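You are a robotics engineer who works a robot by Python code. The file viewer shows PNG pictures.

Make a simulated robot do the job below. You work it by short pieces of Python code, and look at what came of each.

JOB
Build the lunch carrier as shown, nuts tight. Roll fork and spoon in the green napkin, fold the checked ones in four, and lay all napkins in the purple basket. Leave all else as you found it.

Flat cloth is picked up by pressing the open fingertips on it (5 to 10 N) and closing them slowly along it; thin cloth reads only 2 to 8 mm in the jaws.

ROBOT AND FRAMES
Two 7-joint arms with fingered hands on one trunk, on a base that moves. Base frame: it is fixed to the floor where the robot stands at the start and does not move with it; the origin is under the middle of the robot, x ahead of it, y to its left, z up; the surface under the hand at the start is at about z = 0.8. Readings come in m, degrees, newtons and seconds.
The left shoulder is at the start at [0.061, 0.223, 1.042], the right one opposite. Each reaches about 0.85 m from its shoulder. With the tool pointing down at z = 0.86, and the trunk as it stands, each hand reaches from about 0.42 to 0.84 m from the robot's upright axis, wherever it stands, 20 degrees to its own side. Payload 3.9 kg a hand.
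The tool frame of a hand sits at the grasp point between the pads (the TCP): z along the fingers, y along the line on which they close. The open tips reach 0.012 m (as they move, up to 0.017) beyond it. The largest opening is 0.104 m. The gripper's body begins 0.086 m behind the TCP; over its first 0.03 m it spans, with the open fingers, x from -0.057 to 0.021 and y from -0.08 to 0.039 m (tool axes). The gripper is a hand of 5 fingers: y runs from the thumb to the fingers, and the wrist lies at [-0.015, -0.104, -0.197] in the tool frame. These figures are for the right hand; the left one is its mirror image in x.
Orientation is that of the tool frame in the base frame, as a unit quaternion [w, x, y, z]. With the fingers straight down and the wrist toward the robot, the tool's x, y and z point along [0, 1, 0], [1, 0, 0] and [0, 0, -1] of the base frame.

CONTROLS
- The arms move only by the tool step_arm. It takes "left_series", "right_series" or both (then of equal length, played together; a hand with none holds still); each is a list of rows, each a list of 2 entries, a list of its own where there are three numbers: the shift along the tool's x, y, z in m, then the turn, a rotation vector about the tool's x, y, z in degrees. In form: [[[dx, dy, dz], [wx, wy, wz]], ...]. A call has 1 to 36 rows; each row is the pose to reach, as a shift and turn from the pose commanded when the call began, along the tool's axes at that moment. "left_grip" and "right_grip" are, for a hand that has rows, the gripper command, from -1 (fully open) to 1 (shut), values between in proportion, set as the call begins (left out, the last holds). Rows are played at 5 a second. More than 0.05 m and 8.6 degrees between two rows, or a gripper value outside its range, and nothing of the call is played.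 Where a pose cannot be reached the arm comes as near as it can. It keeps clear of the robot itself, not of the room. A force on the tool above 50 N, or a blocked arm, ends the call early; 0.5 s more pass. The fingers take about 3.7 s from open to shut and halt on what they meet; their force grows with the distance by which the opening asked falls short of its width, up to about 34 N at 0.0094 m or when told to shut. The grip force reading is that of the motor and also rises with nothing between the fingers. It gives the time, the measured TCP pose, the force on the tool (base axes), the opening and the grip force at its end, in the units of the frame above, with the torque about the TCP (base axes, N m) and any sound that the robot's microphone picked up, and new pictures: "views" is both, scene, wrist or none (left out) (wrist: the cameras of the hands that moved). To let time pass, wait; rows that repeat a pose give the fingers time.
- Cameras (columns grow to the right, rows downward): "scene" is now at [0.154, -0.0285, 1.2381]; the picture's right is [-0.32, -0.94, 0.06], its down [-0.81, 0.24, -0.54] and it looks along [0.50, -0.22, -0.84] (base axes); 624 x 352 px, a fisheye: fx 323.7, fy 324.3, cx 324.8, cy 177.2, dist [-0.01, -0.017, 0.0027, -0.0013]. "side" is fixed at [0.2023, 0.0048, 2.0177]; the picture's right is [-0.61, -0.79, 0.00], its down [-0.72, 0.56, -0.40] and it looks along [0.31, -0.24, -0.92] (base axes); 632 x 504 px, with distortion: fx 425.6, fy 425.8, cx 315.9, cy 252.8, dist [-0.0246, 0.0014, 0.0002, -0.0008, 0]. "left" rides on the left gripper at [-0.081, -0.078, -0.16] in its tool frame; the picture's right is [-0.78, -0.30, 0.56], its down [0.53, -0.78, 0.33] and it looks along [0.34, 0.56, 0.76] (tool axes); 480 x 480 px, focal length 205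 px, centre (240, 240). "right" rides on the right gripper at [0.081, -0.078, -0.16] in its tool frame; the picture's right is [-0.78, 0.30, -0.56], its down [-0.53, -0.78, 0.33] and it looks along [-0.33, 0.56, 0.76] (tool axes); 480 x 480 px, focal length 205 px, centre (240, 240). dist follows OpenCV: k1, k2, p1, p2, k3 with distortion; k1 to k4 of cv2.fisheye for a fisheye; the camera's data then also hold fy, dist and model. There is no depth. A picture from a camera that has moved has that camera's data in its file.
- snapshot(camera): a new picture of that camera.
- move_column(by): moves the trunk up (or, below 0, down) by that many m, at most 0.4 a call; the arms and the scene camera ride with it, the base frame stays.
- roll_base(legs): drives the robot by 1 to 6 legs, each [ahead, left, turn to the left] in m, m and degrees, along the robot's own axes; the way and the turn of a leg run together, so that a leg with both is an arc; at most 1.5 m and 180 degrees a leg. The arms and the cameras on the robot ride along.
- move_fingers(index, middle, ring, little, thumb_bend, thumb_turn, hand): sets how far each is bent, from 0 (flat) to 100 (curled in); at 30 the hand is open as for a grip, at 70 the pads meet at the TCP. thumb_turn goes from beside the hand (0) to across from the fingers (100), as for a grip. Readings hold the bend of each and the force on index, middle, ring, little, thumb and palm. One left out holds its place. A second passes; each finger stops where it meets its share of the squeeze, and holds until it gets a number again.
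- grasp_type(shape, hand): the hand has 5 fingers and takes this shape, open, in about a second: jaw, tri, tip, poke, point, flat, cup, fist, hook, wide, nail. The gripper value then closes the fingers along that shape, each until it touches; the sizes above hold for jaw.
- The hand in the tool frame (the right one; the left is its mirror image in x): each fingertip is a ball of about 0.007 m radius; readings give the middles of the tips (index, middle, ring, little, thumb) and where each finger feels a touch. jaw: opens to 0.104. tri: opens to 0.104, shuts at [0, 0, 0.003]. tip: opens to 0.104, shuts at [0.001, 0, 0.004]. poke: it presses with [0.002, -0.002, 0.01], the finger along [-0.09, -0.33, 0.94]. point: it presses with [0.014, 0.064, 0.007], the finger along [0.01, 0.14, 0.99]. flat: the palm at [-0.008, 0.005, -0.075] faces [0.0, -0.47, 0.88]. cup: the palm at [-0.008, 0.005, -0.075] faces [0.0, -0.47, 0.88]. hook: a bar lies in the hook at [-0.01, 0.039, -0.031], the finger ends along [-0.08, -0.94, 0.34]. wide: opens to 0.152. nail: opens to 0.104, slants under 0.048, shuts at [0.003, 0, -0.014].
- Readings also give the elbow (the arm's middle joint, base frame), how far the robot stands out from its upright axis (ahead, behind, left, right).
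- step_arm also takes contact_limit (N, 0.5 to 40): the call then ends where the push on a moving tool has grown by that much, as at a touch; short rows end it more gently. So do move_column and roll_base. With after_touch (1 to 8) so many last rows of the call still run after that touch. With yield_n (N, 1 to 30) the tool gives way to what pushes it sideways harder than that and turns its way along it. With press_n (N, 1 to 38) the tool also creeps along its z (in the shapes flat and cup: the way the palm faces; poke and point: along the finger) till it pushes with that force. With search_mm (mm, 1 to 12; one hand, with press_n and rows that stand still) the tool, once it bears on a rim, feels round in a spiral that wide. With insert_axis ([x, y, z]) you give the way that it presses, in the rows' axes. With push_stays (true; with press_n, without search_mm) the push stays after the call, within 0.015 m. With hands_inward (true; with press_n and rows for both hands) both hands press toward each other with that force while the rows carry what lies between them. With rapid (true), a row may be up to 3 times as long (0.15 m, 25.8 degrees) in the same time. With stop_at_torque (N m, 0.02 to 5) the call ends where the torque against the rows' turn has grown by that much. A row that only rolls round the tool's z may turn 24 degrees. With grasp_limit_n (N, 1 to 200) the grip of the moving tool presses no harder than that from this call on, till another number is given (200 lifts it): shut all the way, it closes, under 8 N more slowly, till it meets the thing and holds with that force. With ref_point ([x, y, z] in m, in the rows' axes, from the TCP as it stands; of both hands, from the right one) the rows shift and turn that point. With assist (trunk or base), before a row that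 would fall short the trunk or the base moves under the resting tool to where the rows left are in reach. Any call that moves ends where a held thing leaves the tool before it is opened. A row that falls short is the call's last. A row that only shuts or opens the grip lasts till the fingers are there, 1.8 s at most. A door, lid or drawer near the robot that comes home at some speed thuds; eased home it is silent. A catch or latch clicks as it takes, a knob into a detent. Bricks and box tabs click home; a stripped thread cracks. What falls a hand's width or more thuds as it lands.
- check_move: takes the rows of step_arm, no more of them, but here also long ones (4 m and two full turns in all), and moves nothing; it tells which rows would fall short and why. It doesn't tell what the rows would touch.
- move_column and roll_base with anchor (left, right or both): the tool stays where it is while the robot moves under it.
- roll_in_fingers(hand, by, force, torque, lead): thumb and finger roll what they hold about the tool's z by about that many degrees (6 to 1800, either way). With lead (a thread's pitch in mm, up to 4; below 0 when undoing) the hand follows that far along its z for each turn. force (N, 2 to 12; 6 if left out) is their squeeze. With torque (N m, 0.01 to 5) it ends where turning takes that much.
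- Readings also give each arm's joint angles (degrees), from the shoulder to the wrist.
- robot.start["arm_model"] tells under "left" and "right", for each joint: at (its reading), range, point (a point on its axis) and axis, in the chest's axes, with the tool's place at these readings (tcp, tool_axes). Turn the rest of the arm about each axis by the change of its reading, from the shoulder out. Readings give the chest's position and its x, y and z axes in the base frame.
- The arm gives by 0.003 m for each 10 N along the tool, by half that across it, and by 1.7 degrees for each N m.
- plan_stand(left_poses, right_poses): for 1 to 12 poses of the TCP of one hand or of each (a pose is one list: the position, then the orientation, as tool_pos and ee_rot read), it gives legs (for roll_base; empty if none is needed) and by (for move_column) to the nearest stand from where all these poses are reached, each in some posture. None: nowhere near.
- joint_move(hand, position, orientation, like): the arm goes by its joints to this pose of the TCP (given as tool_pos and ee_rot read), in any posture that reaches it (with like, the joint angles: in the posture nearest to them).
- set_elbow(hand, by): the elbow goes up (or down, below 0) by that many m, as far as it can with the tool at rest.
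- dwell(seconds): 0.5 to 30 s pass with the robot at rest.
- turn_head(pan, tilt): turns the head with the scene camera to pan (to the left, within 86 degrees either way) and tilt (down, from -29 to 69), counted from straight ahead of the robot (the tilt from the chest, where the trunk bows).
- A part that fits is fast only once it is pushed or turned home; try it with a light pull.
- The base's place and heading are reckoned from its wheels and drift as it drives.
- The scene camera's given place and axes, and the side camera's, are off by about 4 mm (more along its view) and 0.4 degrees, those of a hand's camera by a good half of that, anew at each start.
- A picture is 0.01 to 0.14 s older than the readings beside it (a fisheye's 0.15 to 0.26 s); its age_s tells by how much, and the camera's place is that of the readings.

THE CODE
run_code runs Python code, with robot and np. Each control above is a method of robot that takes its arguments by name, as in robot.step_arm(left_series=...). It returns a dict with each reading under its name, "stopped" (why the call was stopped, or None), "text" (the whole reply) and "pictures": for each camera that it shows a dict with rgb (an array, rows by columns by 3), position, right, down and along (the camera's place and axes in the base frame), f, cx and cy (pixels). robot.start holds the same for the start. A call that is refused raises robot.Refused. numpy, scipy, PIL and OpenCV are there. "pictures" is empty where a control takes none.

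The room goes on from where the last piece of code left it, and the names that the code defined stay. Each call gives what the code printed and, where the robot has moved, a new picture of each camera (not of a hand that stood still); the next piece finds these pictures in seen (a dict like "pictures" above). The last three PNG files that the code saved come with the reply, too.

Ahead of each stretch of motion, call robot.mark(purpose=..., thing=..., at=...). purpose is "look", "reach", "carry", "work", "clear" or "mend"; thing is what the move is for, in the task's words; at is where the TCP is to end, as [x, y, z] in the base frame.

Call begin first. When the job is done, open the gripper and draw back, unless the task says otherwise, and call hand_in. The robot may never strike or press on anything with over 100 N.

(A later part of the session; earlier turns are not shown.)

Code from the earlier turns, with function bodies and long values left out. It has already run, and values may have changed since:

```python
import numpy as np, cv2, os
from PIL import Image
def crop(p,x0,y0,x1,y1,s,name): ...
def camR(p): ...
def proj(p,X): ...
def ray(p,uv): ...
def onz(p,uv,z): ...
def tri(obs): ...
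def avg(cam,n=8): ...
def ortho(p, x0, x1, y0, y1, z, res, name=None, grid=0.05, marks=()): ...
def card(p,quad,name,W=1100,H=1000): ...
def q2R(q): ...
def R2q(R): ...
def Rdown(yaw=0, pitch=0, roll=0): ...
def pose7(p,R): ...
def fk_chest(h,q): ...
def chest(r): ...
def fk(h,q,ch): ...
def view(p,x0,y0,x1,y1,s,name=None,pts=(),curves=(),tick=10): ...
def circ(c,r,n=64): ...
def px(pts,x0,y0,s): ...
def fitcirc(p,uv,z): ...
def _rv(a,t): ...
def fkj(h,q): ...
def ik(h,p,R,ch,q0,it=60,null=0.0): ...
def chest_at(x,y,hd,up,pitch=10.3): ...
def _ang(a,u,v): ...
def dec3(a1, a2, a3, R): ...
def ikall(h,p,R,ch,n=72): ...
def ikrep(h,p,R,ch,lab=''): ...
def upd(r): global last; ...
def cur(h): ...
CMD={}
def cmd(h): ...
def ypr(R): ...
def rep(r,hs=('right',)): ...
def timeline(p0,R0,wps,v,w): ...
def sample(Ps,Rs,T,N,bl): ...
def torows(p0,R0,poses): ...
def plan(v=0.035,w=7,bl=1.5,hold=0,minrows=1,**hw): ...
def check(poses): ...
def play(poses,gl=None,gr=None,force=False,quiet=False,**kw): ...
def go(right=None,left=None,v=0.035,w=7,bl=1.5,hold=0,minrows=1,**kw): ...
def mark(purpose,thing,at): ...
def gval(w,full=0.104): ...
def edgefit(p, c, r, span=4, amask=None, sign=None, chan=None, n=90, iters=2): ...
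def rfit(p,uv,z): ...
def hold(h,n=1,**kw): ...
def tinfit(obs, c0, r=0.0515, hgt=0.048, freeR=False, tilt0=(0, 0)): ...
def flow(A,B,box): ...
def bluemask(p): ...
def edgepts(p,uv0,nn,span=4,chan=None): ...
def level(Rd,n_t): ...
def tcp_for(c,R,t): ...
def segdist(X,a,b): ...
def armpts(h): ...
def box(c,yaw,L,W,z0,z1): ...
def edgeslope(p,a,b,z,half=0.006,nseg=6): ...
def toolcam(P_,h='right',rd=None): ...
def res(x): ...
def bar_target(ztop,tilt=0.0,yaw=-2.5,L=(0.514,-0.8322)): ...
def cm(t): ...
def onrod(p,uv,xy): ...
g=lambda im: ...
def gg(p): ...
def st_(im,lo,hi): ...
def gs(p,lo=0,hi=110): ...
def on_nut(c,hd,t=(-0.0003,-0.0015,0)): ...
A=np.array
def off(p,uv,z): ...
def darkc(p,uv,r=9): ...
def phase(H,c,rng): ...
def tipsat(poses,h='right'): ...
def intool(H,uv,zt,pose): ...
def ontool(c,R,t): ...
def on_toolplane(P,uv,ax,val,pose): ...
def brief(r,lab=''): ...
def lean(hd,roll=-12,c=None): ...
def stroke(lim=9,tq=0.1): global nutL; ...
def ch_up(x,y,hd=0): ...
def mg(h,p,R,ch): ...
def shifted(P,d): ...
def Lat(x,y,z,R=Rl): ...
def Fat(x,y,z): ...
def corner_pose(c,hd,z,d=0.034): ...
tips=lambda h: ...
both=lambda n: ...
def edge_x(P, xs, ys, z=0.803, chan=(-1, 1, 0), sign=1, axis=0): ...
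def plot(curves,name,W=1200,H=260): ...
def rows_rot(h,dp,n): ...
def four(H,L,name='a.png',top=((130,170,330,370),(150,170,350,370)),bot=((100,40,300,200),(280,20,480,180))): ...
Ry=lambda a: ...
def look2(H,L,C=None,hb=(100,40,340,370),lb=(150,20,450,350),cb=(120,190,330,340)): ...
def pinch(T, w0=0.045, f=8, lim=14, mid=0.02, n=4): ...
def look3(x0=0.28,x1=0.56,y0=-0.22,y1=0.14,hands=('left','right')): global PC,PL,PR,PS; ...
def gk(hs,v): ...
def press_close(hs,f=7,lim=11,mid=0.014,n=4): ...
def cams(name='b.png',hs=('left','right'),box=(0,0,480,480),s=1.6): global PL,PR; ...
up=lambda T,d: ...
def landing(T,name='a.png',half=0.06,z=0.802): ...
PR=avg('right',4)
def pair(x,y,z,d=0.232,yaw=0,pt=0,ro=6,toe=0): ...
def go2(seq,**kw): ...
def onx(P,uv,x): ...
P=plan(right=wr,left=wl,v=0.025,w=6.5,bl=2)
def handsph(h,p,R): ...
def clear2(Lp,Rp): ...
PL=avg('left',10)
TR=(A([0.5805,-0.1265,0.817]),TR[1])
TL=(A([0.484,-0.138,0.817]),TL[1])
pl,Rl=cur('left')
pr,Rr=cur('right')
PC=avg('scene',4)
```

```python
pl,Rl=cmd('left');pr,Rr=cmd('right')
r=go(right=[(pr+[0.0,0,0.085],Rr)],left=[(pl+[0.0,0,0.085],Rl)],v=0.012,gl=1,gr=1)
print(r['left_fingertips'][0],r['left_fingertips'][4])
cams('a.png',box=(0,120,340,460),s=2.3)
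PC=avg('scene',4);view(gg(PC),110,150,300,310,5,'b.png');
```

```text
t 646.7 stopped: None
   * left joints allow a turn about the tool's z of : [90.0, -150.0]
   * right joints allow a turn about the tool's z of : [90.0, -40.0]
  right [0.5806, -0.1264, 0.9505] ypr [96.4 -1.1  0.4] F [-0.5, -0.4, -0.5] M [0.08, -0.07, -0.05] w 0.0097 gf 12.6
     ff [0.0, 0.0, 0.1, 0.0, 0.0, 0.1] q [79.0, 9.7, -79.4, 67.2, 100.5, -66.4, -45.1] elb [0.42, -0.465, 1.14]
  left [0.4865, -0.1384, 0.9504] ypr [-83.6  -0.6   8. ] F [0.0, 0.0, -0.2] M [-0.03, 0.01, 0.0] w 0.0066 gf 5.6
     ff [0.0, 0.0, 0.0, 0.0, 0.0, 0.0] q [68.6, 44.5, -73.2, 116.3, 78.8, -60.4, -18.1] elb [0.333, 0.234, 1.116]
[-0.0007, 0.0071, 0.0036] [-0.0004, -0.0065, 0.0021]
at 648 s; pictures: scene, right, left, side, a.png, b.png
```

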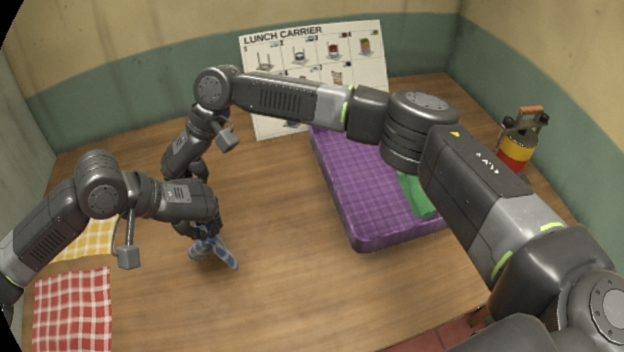

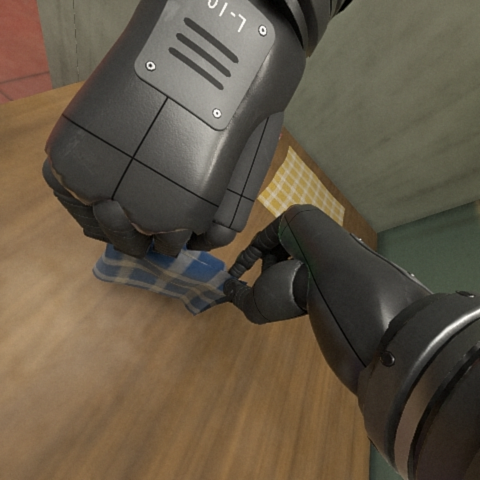

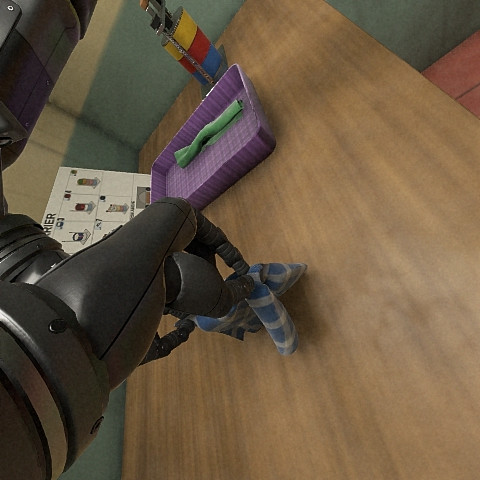

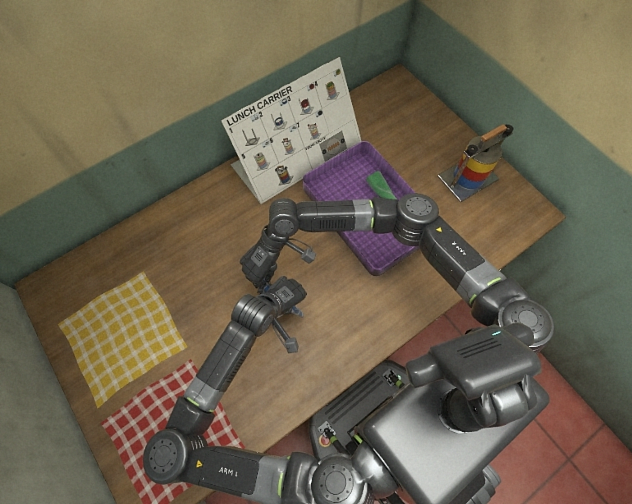

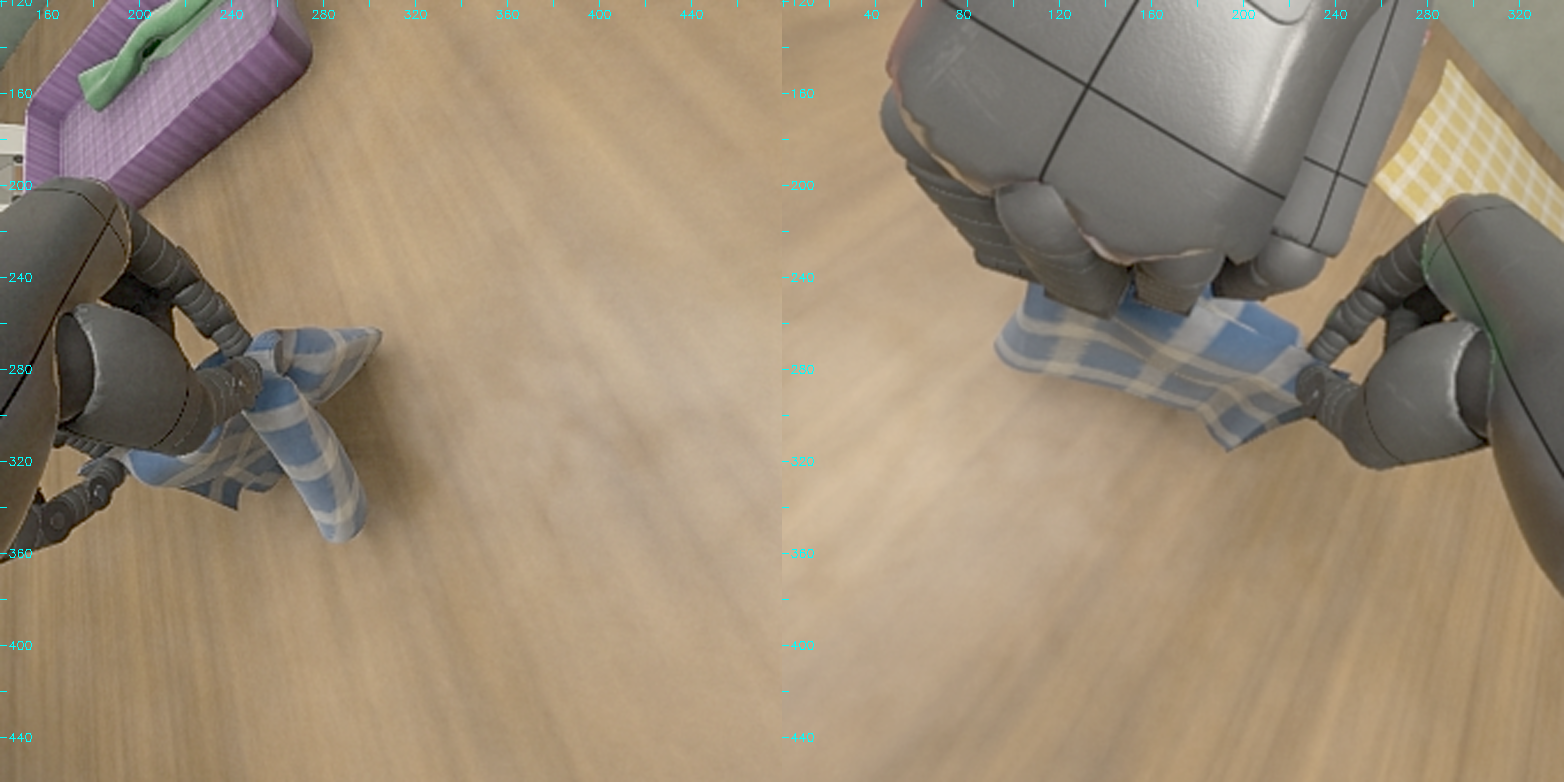

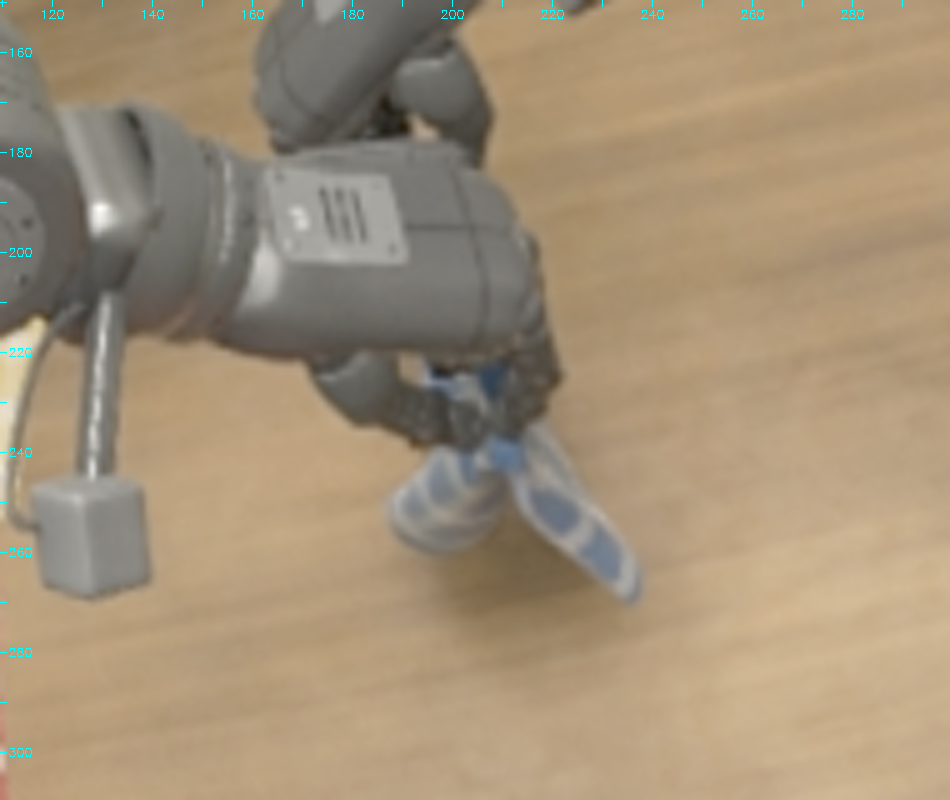

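```python
def duo(x,y,z,d=0.095,yaw=0,lean=(8,0),tilt=0):
    # left hand near, right hand far; lean: toward the robot; tilt>0: finger tips point to the left
    e=A([np.cos(np.radians(yaw)),np.sin(np.radians(yaw)),0]); c=A([x,y,z])
    return {'left':(c-e*d/2,Rdown(yaw-90,-tilt,lean[0])),'right':(c+e*d/2,Rdown(yaw+90,tilt,-lean[1]))}
for by in (-0.36,-0.40,-0.44):
    ch=ch_up(0.085,by,0)
    for xc,ln in [(0.705,(26,24)),(0.69,(22,20)),(0.61,(12,8)),(0.515,(8,0))]:
        out=[]
        for y,z,t in [(-0.42,0.945,0),(-0.565,0.822,5)]:
            s=duo(xc,y,z,0.095,-2.5,ln,t); out.append((mg('left',*s['left'],ch),mg('right',*s['right'],ch)))
        print(by,xc,out,clear2(s['left'],s['right']))
```

```text
-0.36 0.705 [(39, 41), (4, 20)] (np.float64(0.014), 5, 7)
-0.36 0.69 [(39, 42), (5, 24)] (np.float64(0.016), 5, 7)
-0.36 0.61 [(43, 49), (12, 49)] (np.float64(0.024), 5, 7)
-0.36 0.515 [(35, 54), (18, 50)] (np.float64(0.032), 8, 7)
-0.4 0.705 [(45, 36), (14, 26)] (np.float64(0.014), 5, 7)
-0.4 0.69 [(45, 37), (15, 29)] (np.float64(0.016), 5, 7)
-0.4 0.61 [(50, 44), (20, 53)] (np.float64(0.024), 5, 7)
-0.4 0.515 [(32, 53), (25, 53)] (np.float64(0.032), 8, 7)
-0.44 0.705 [(51, 30), (22, 29)] (np.float64(0.014), 5, 7)
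-0.44 0.69 [(51, 31), (23, 32)] (np.float64(0.016), 5, 7)
-0.44 0.61 [(48, 39), (27, 51)] (np.float64(0.024), 5, 7)
-0.44 0.515 [(29, 47), (32, 57)] (np.float64(0.032), 8, 7)
at 648 s; pictures: none, as the robot has not moved
```

```python
mark('carry','blue checked napkin',[0.747,-0.565,0.825])
r=upd(robot.roll_base(legs=[[0.0,-0.225,0]])); CMD.clear(); rep(r,('right','left')); print(r['robot x, y, heading'],r['stands out'])
seq=[duo(0.62,-0.35,0.952,0.095,2,(16,11),0),duo(0.70,-0.375,0.952,0.095,-2.5,(25,22),0)]
P=plan(right=[s['right'] for s in seq],left=[s['left'] for s in seq],v=0.016,w=3,bl=2)
print(min(clear2(l,r_) for l,r_ in zip(P['left'],P['right'])))
r=play(P)
cams('a.png')
PC=avg('scene',4);PS=avg('side',4)
Image.fromarray(np.hstack([view(gg(PC),150,60,400,260,3.6),view(gg(PS),260,130,450,290,4.5)])).save('b.png')
```

```text
t 650.0 stopped: None
  right [0.5813, -0.3534, 0.9504] ypr [96.3 -1.1  0.4] F [-0.6, -0.1, -0.1] M [0.02, -0.09, -0.04] w 0.0097 gf 12.3
     ff [0.1, 0.0, 0.0, 0.0, 0.1, 0.1] q [78.9, 9.7, -79.4, 67.1, 100.5, -66.5, -45.2] elb [0.42, -0.691, 1.14]
  left [0.4874, -0.3653, 0.9503] ypr [-83.8  -0.6   8. ] F [0.2, 0.2, -0.5] M [-0.09, 0.02, -0.01] w 0.0066 gf 4.9
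     ff [0.1, 0.0, 0.0, 0.0, 0.0, 0.0] q [68.6, 44.5, -73.2, 116.2, 78.8, -60.4, -18.2] elb [0.335, 0.007, 1.116]
[0.0867, -0.4293, -0.1] [0.58, 0.36, 0.51, 0.33]
(np.float64(0.017), 5, 7)
t 653.2 stopped: None
   * left joints allow a turn about the tool's z of : [90.0, -180.0]
   * right joints allow a turn about the tool's z of : [20.0, -10.0]
  right [0.7477, -0.3773, 0.9517] ypr [ 87.4   0.  -22.3] F [-1.5, -0.8, 0.2] M [0.09, -0.16, -0.06] w 0.0097 gf 11.5
     ff [0.1, 0.0, 0.0, 0.1, 0.0, 0.0] q [80.5, 1.0, -76.9, 38.5, 94.3, -51.7, -66.4] elb [0.423, -0.642, 1.15]
  left [0.6527, -0.3727, 0.9519] ypr [-92.1   0.2  25.1] F [0.9, 0.2, -0.4] M [-0.13, 0.06, -0.04] w 0.0066 gf 5.3
     ff [0.0, 0.0, 0.0, 0.0, 0.1, 0.0] q [70.9, 32.6, -71.2, 85.7, 83.7, -53.4, -54.3] elb [0.374, -0.049, 1.113]
at 654 s; pictures: scene, right, left, side, a.png, b.png
```

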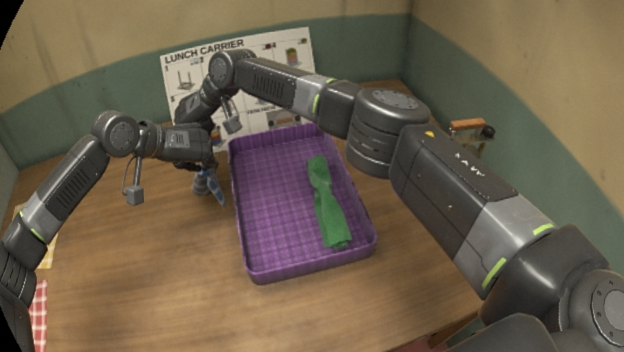

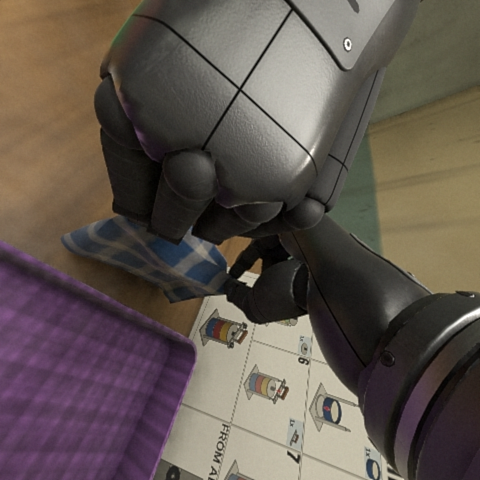

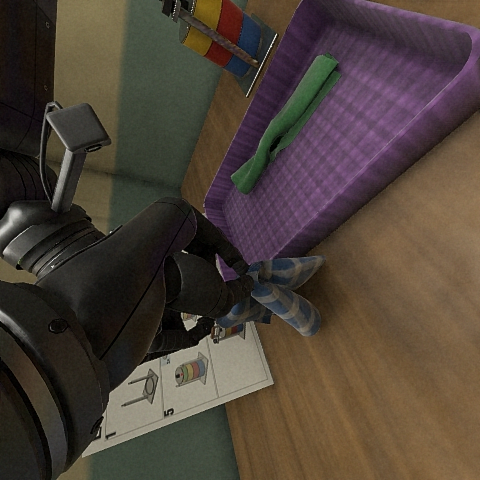

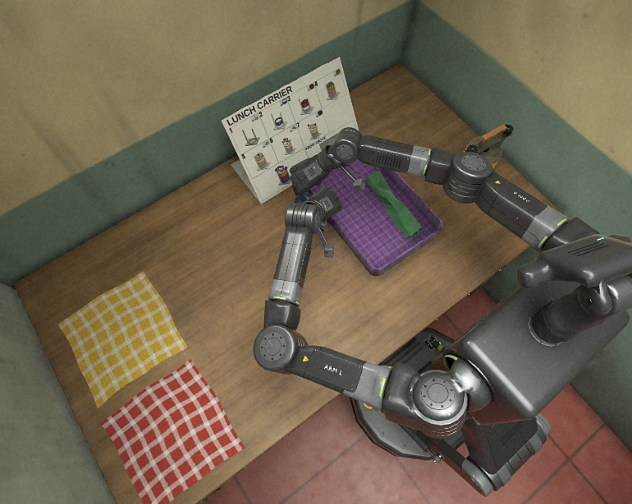

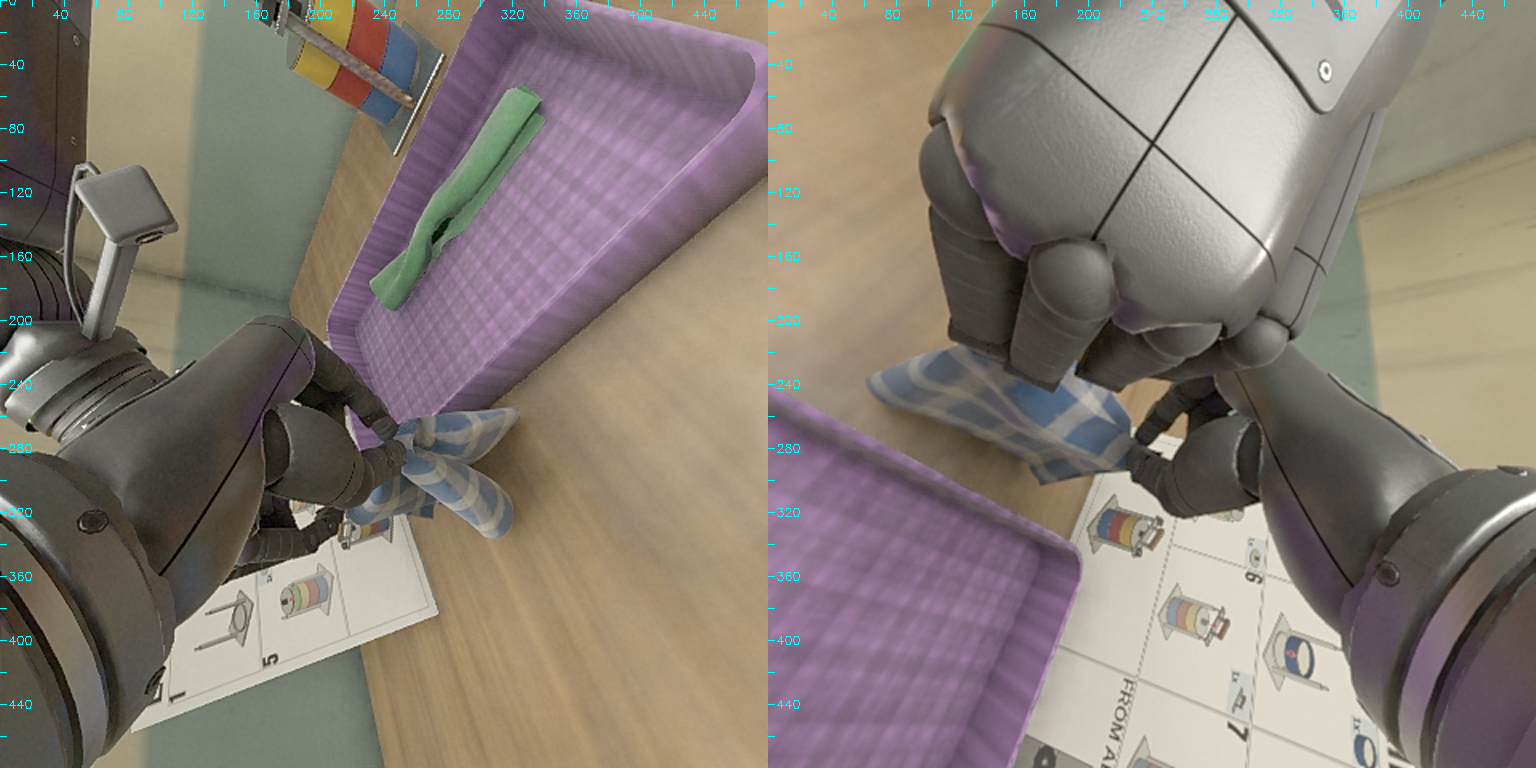

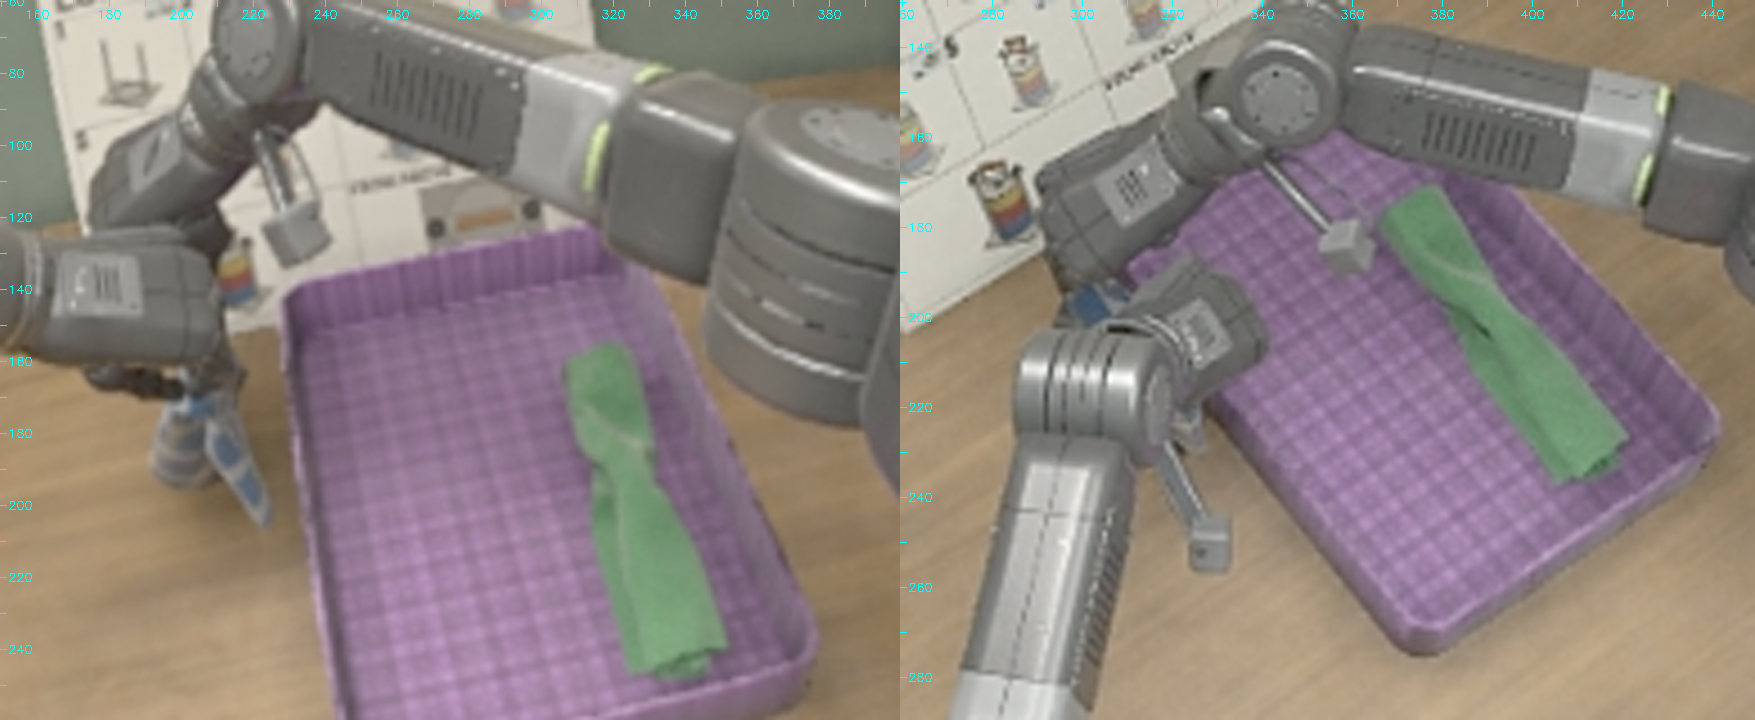

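```python
a=ortho(gg(PL),0.40,0.86,-0.72,-0.36,0.86,0.0007);b=ortho(gg(PR),0.40,0.86,-0.72,-0.36,0.86,0.0007)
Image.fromarray(np.hstack([a,b])).save('c.png')
seq=[duo(0.699,-0.44,0.94,0.095,-2.5,(25,22),2),duo(0.697,-0.495,0.91,0.095,-2.5,(25,22),5)]
end=[duo(0.695,-0.545,0.868,0.095,-2.5,(25,23),6),duo(0.694,-0.565,0.825,0.095,-2.5,(25,23),6)]
print(check(plan(right=[s['right'] for s in seq+end],left=[s['left'] for s in seq+end],v=0.012,w=3,bl=2)))
r=go2(seq,v=0.012,w=3,bl=2)
cams('a.png')
PC=avg('scene',4);PS=avg('side',4)
Image.fromarray(np.hstack([view(gg(PC),170,80,370,260,4),view(gg(PS),280,140,430,275,5.334)])).save('b.png')
```

```text
every row is in reach
t 657.8 stopped: None
   * left joints allow a turn about the tool's z of : [70.0, -130.0]
   * right joints allow a turn about the tool's z of : [30.0, -20.0]
  right [0.7441, -0.4976, 0.91] ypr [ 87.3   4.7 -21.8] F [-1.4, -0.3, 0.1] M [0.03, -0.16, -0.09] w 0.0097 gf 12.1
     ff [0.1, 0.1, 0.0, 0.1, 0.0, 0.0] q [72.6, 17.8, -70.6, 48.2, 101.1, -53.1, -80.2] elb [0.403, -0.738, 1.11]
  left [0.6494, -0.4925, 0.9097] ypr [-92.4  -5.2  24.9] F [1.0, 0.3, -0.4] M [-0.13, 0.09, -0.05] w 0.0066 gf 5.2
     ff [0.1, 0.1, 0.1, 0.1, 0.1, 0.1] q [72.0, 13.8, -78.6, 75.7, 68.8, -51.9, -39.1] elb [0.41, -0.15, 1.103]
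at 658 s; pictures: scene, right, left, side, c.png, a.png, b.png
```

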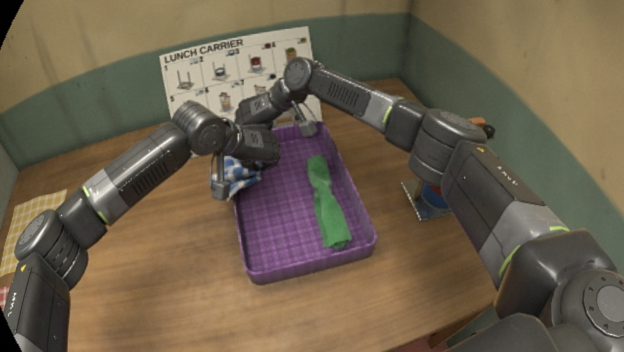

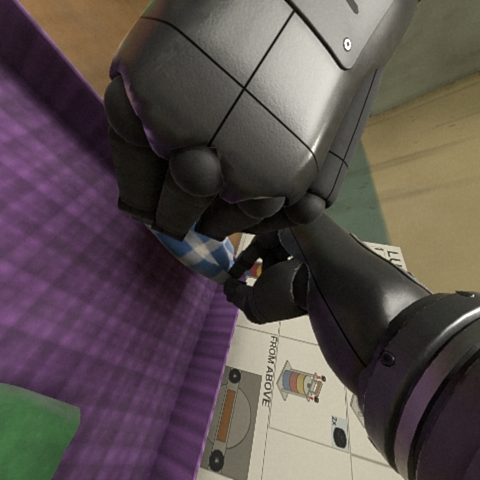

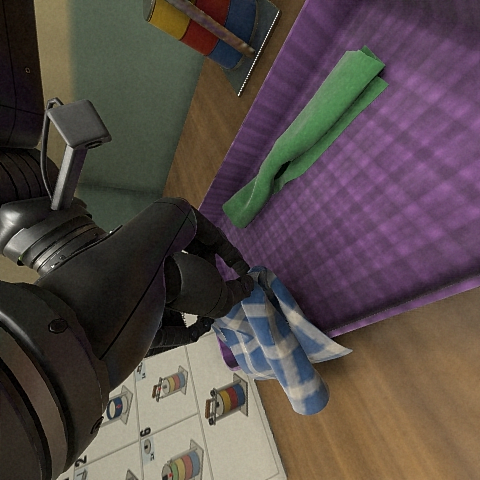

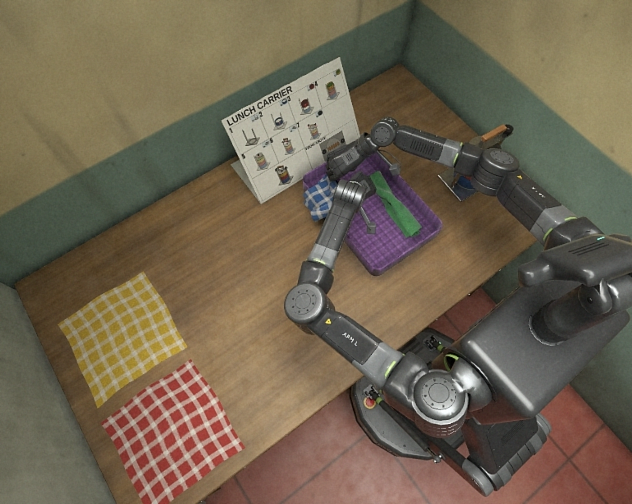

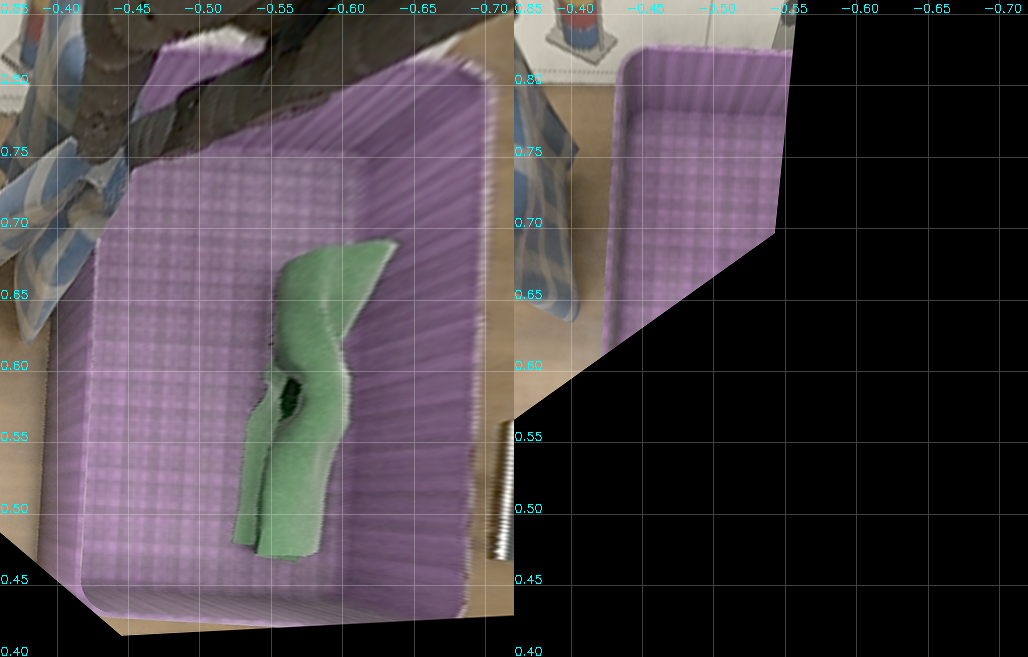

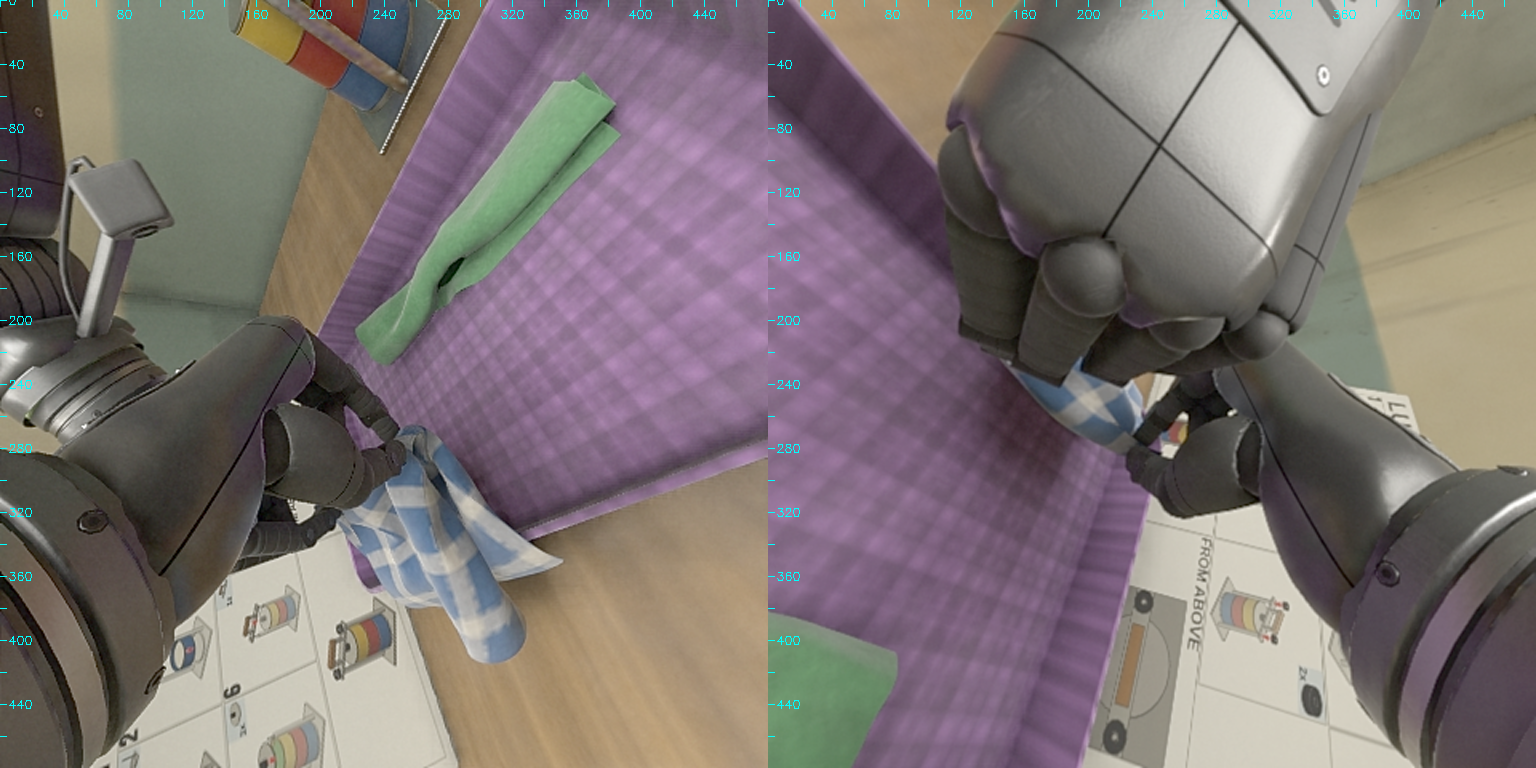

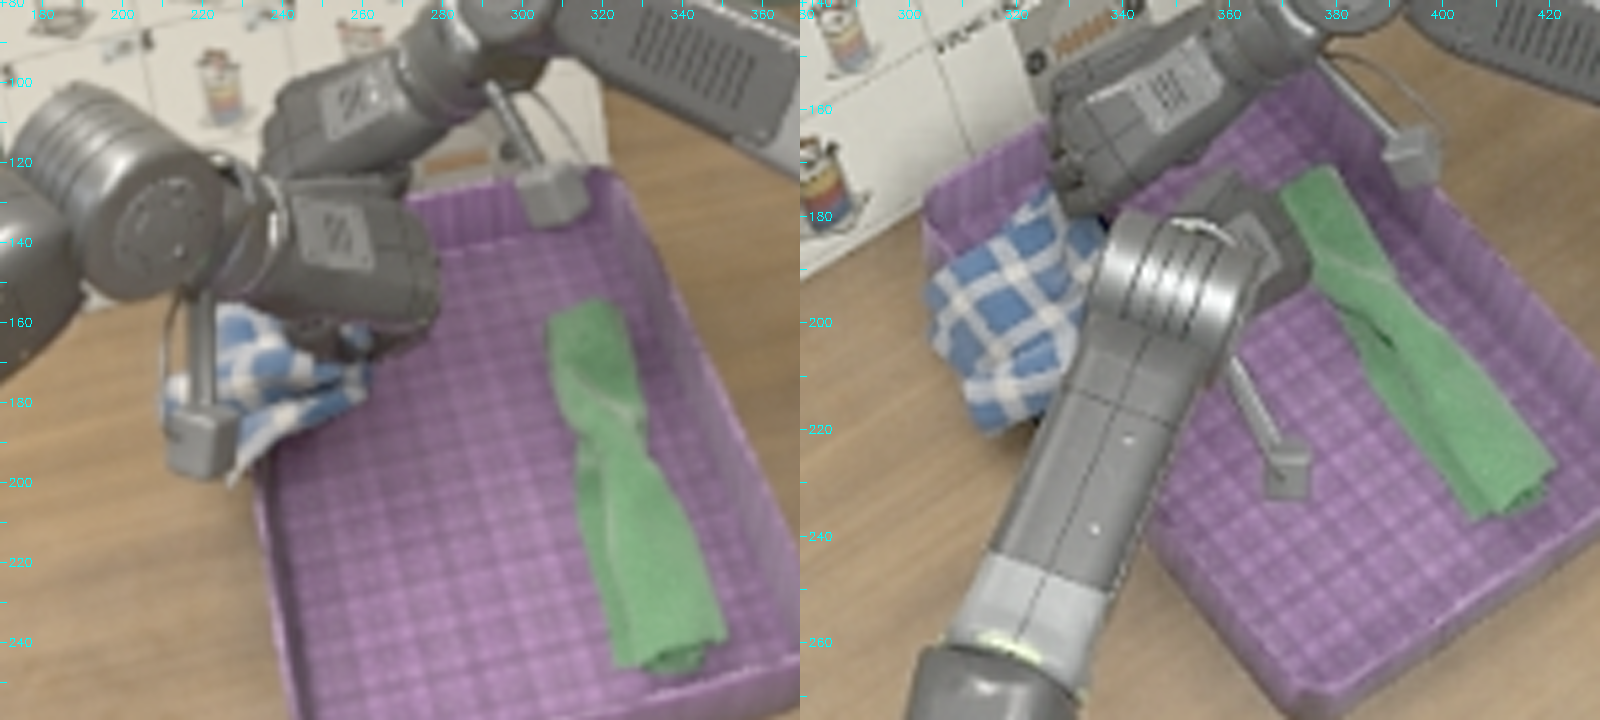

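```python
r=go2([duo(0.695,-0.55,0.885,0.095,-2.5,(25,23),6),duo(0.694,-0.574,0.862,0.095,-2.5,(25,23),6),duo(0.694,-0.572,0.835,0.095,-2.5,(25,23),6)],v=0.01,w=3,bl=2)
cams('a.png')
PC=avg('scene',4);PS=avg('side',4)
Image.fromarray(np.hstack([view(gg(PC),170,80,370,260,4),view(gg(PS),280,140,430,275,5.334)])).save('b.png')
```

```text
t 661.5 stopped: None
   * left joints allow a turn about the tool's z of : [30.0, -90.0]
   * right joints allow a turn about the tool's z of : [30.0, -10.0]
  right [0.7408, -0.5738, 0.8342] ypr [ 87.4   6.3 -23.1] F [-1.3, -0.9, 0.6] M [0.06, -0.14, -0.07] w 0.0097 gf 11.8
     ff [0.1, 0.1, 0.0, 0.0, 0.0, 0.1] q [64.1, 20.6, -62.8, 39.4, 105.3, -54.5, -99.9] elb [0.383, -0.754, 1.071]
  left [0.6472, -0.5695, 0.8346] ypr [-92.8  -6.4  25. ] F [1.1, 0.4, -0.1] M [-0.14, 0.12, -0.06] w 0.0066 gf 5.5
     ff [0.0, 0.0, 0.0, 0.0, 0.0, 0.0] q [66.5, -1.5, -81.3, 56.9, 63.5, -45.2, -41.2] elb [0.401, -0.238, 1.071]
at 662 s; pictures: scene, right, left, side, a.png, b.png
```

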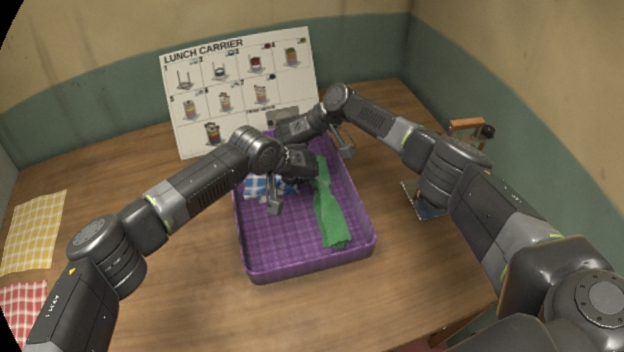

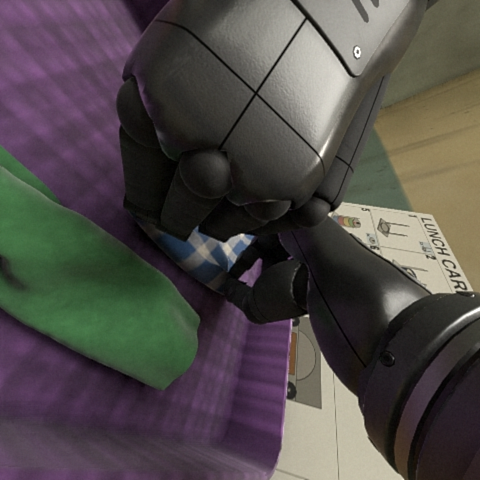

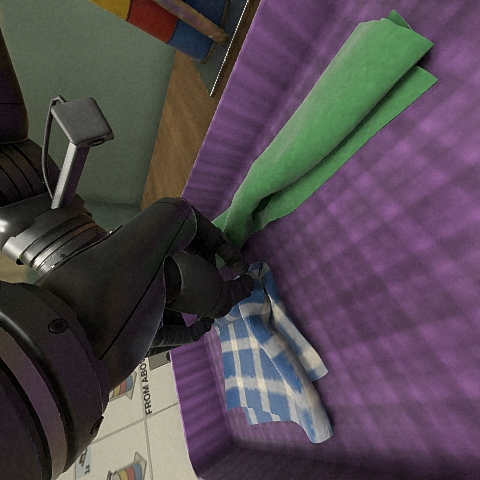

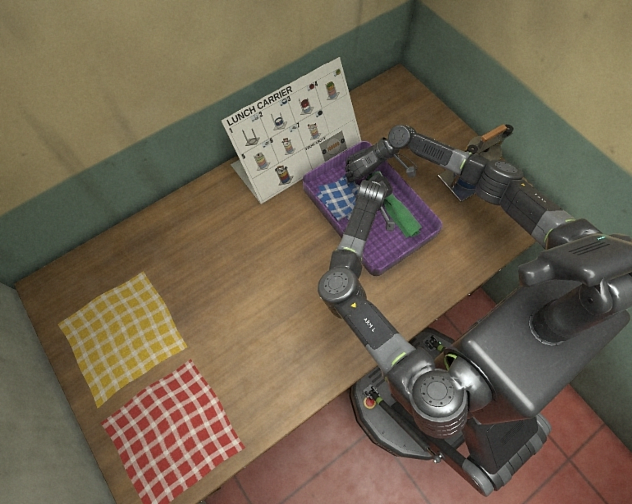

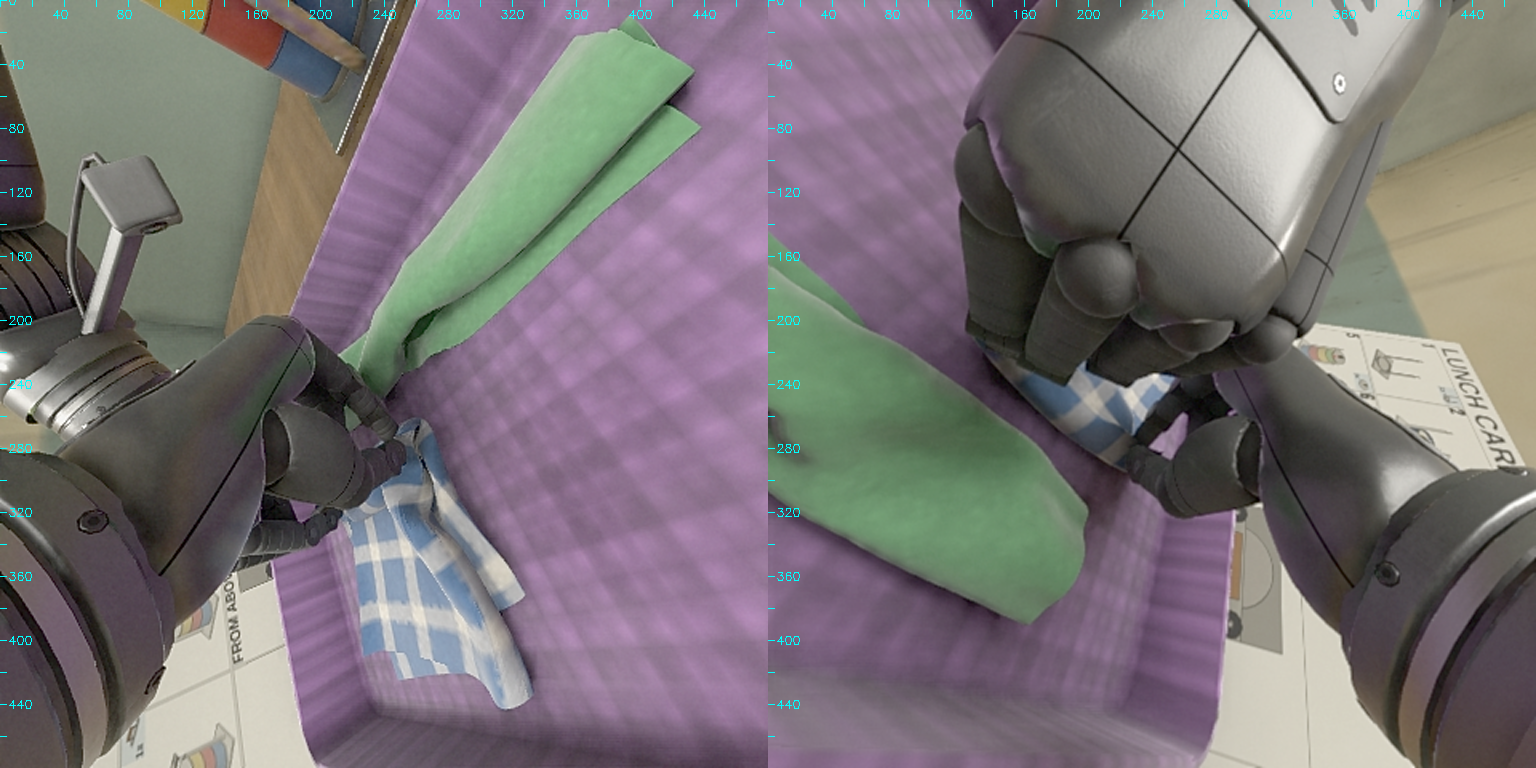

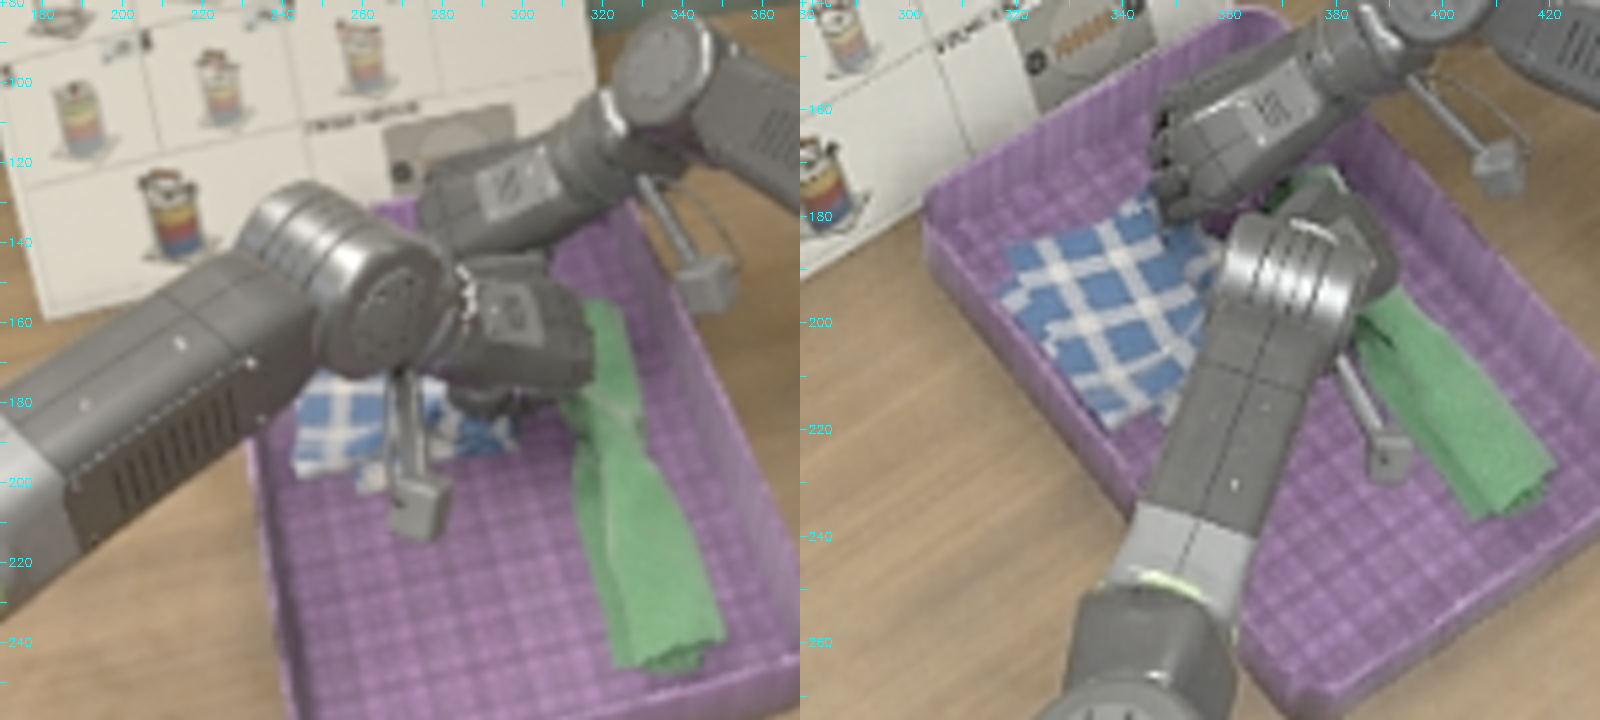

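```python
r=go2([duo(0.694,-0.575,0.827,0.095,-2.5,(25,23),6)],v=0.006,quiet=True)
mark('clear','blue checked napkin',[0.70,-0.50,0.95])
r=go2([duo(0.694,-0.575,0.828,0.095,-2.5,(25,23),6)],minrows=5,gl=gval(0.026),gr=gval(0.026),quiet=True)
r=go2([duo(0.692,-0.577,0.85,0.097,-2.5,(25,23),5),duo(0.68,-0.57,0.90,0.11,-2.5,(23,21),2)],v=0.011,bl=2)
cams('a.png')
PC=avg('scene',4);PS=avg('side',4)
Image.fromarray(np.hstack([view(gg(PC),170,80,370,260,4),view(gg(PS),280,140,430,275,5.334)])).save('b.png')
```

```text
t 666.7 stopped: None
   * left joints allow a turn about the tool's z of : [50.0, -110.0]
   * right joints allow a turn about the tool's z of : [30.0, -30.0]
  right [0.7345, -0.5725, 0.8994] ypr [ 87.4   2.1 -20.9] F [-1.1, -0.8, 0.1] M [0.1, -0.14, -0.05] w 0.0242 gf 0.0
     ff [0.0, 0.0, 0.1, 0.0, 0.0, 0.0] q [71.1, 25.9, -69.6, 52.1, 101.3, -56.3, -82.5] elb [0.387, -0.782, 1.107]
  left [0.6248, -0.5684, 0.9003] ypr [-92.5  -1.9  22.8] F [0.7, 0.1, -0.2] M [-0.09, 0.09, -0.04] w 0.0285 gf 0.0
     ff [0.0, 0.1, 0.0, 0.0, 0.0, 0.1] q [72.5, 4.7, -82.0, 70.0, 69.5, -48.4, -35.0] elb [0.415, -0.202, 1.103]
at 667 s; pictures: scene, right, left, side, a.png, b.png
```

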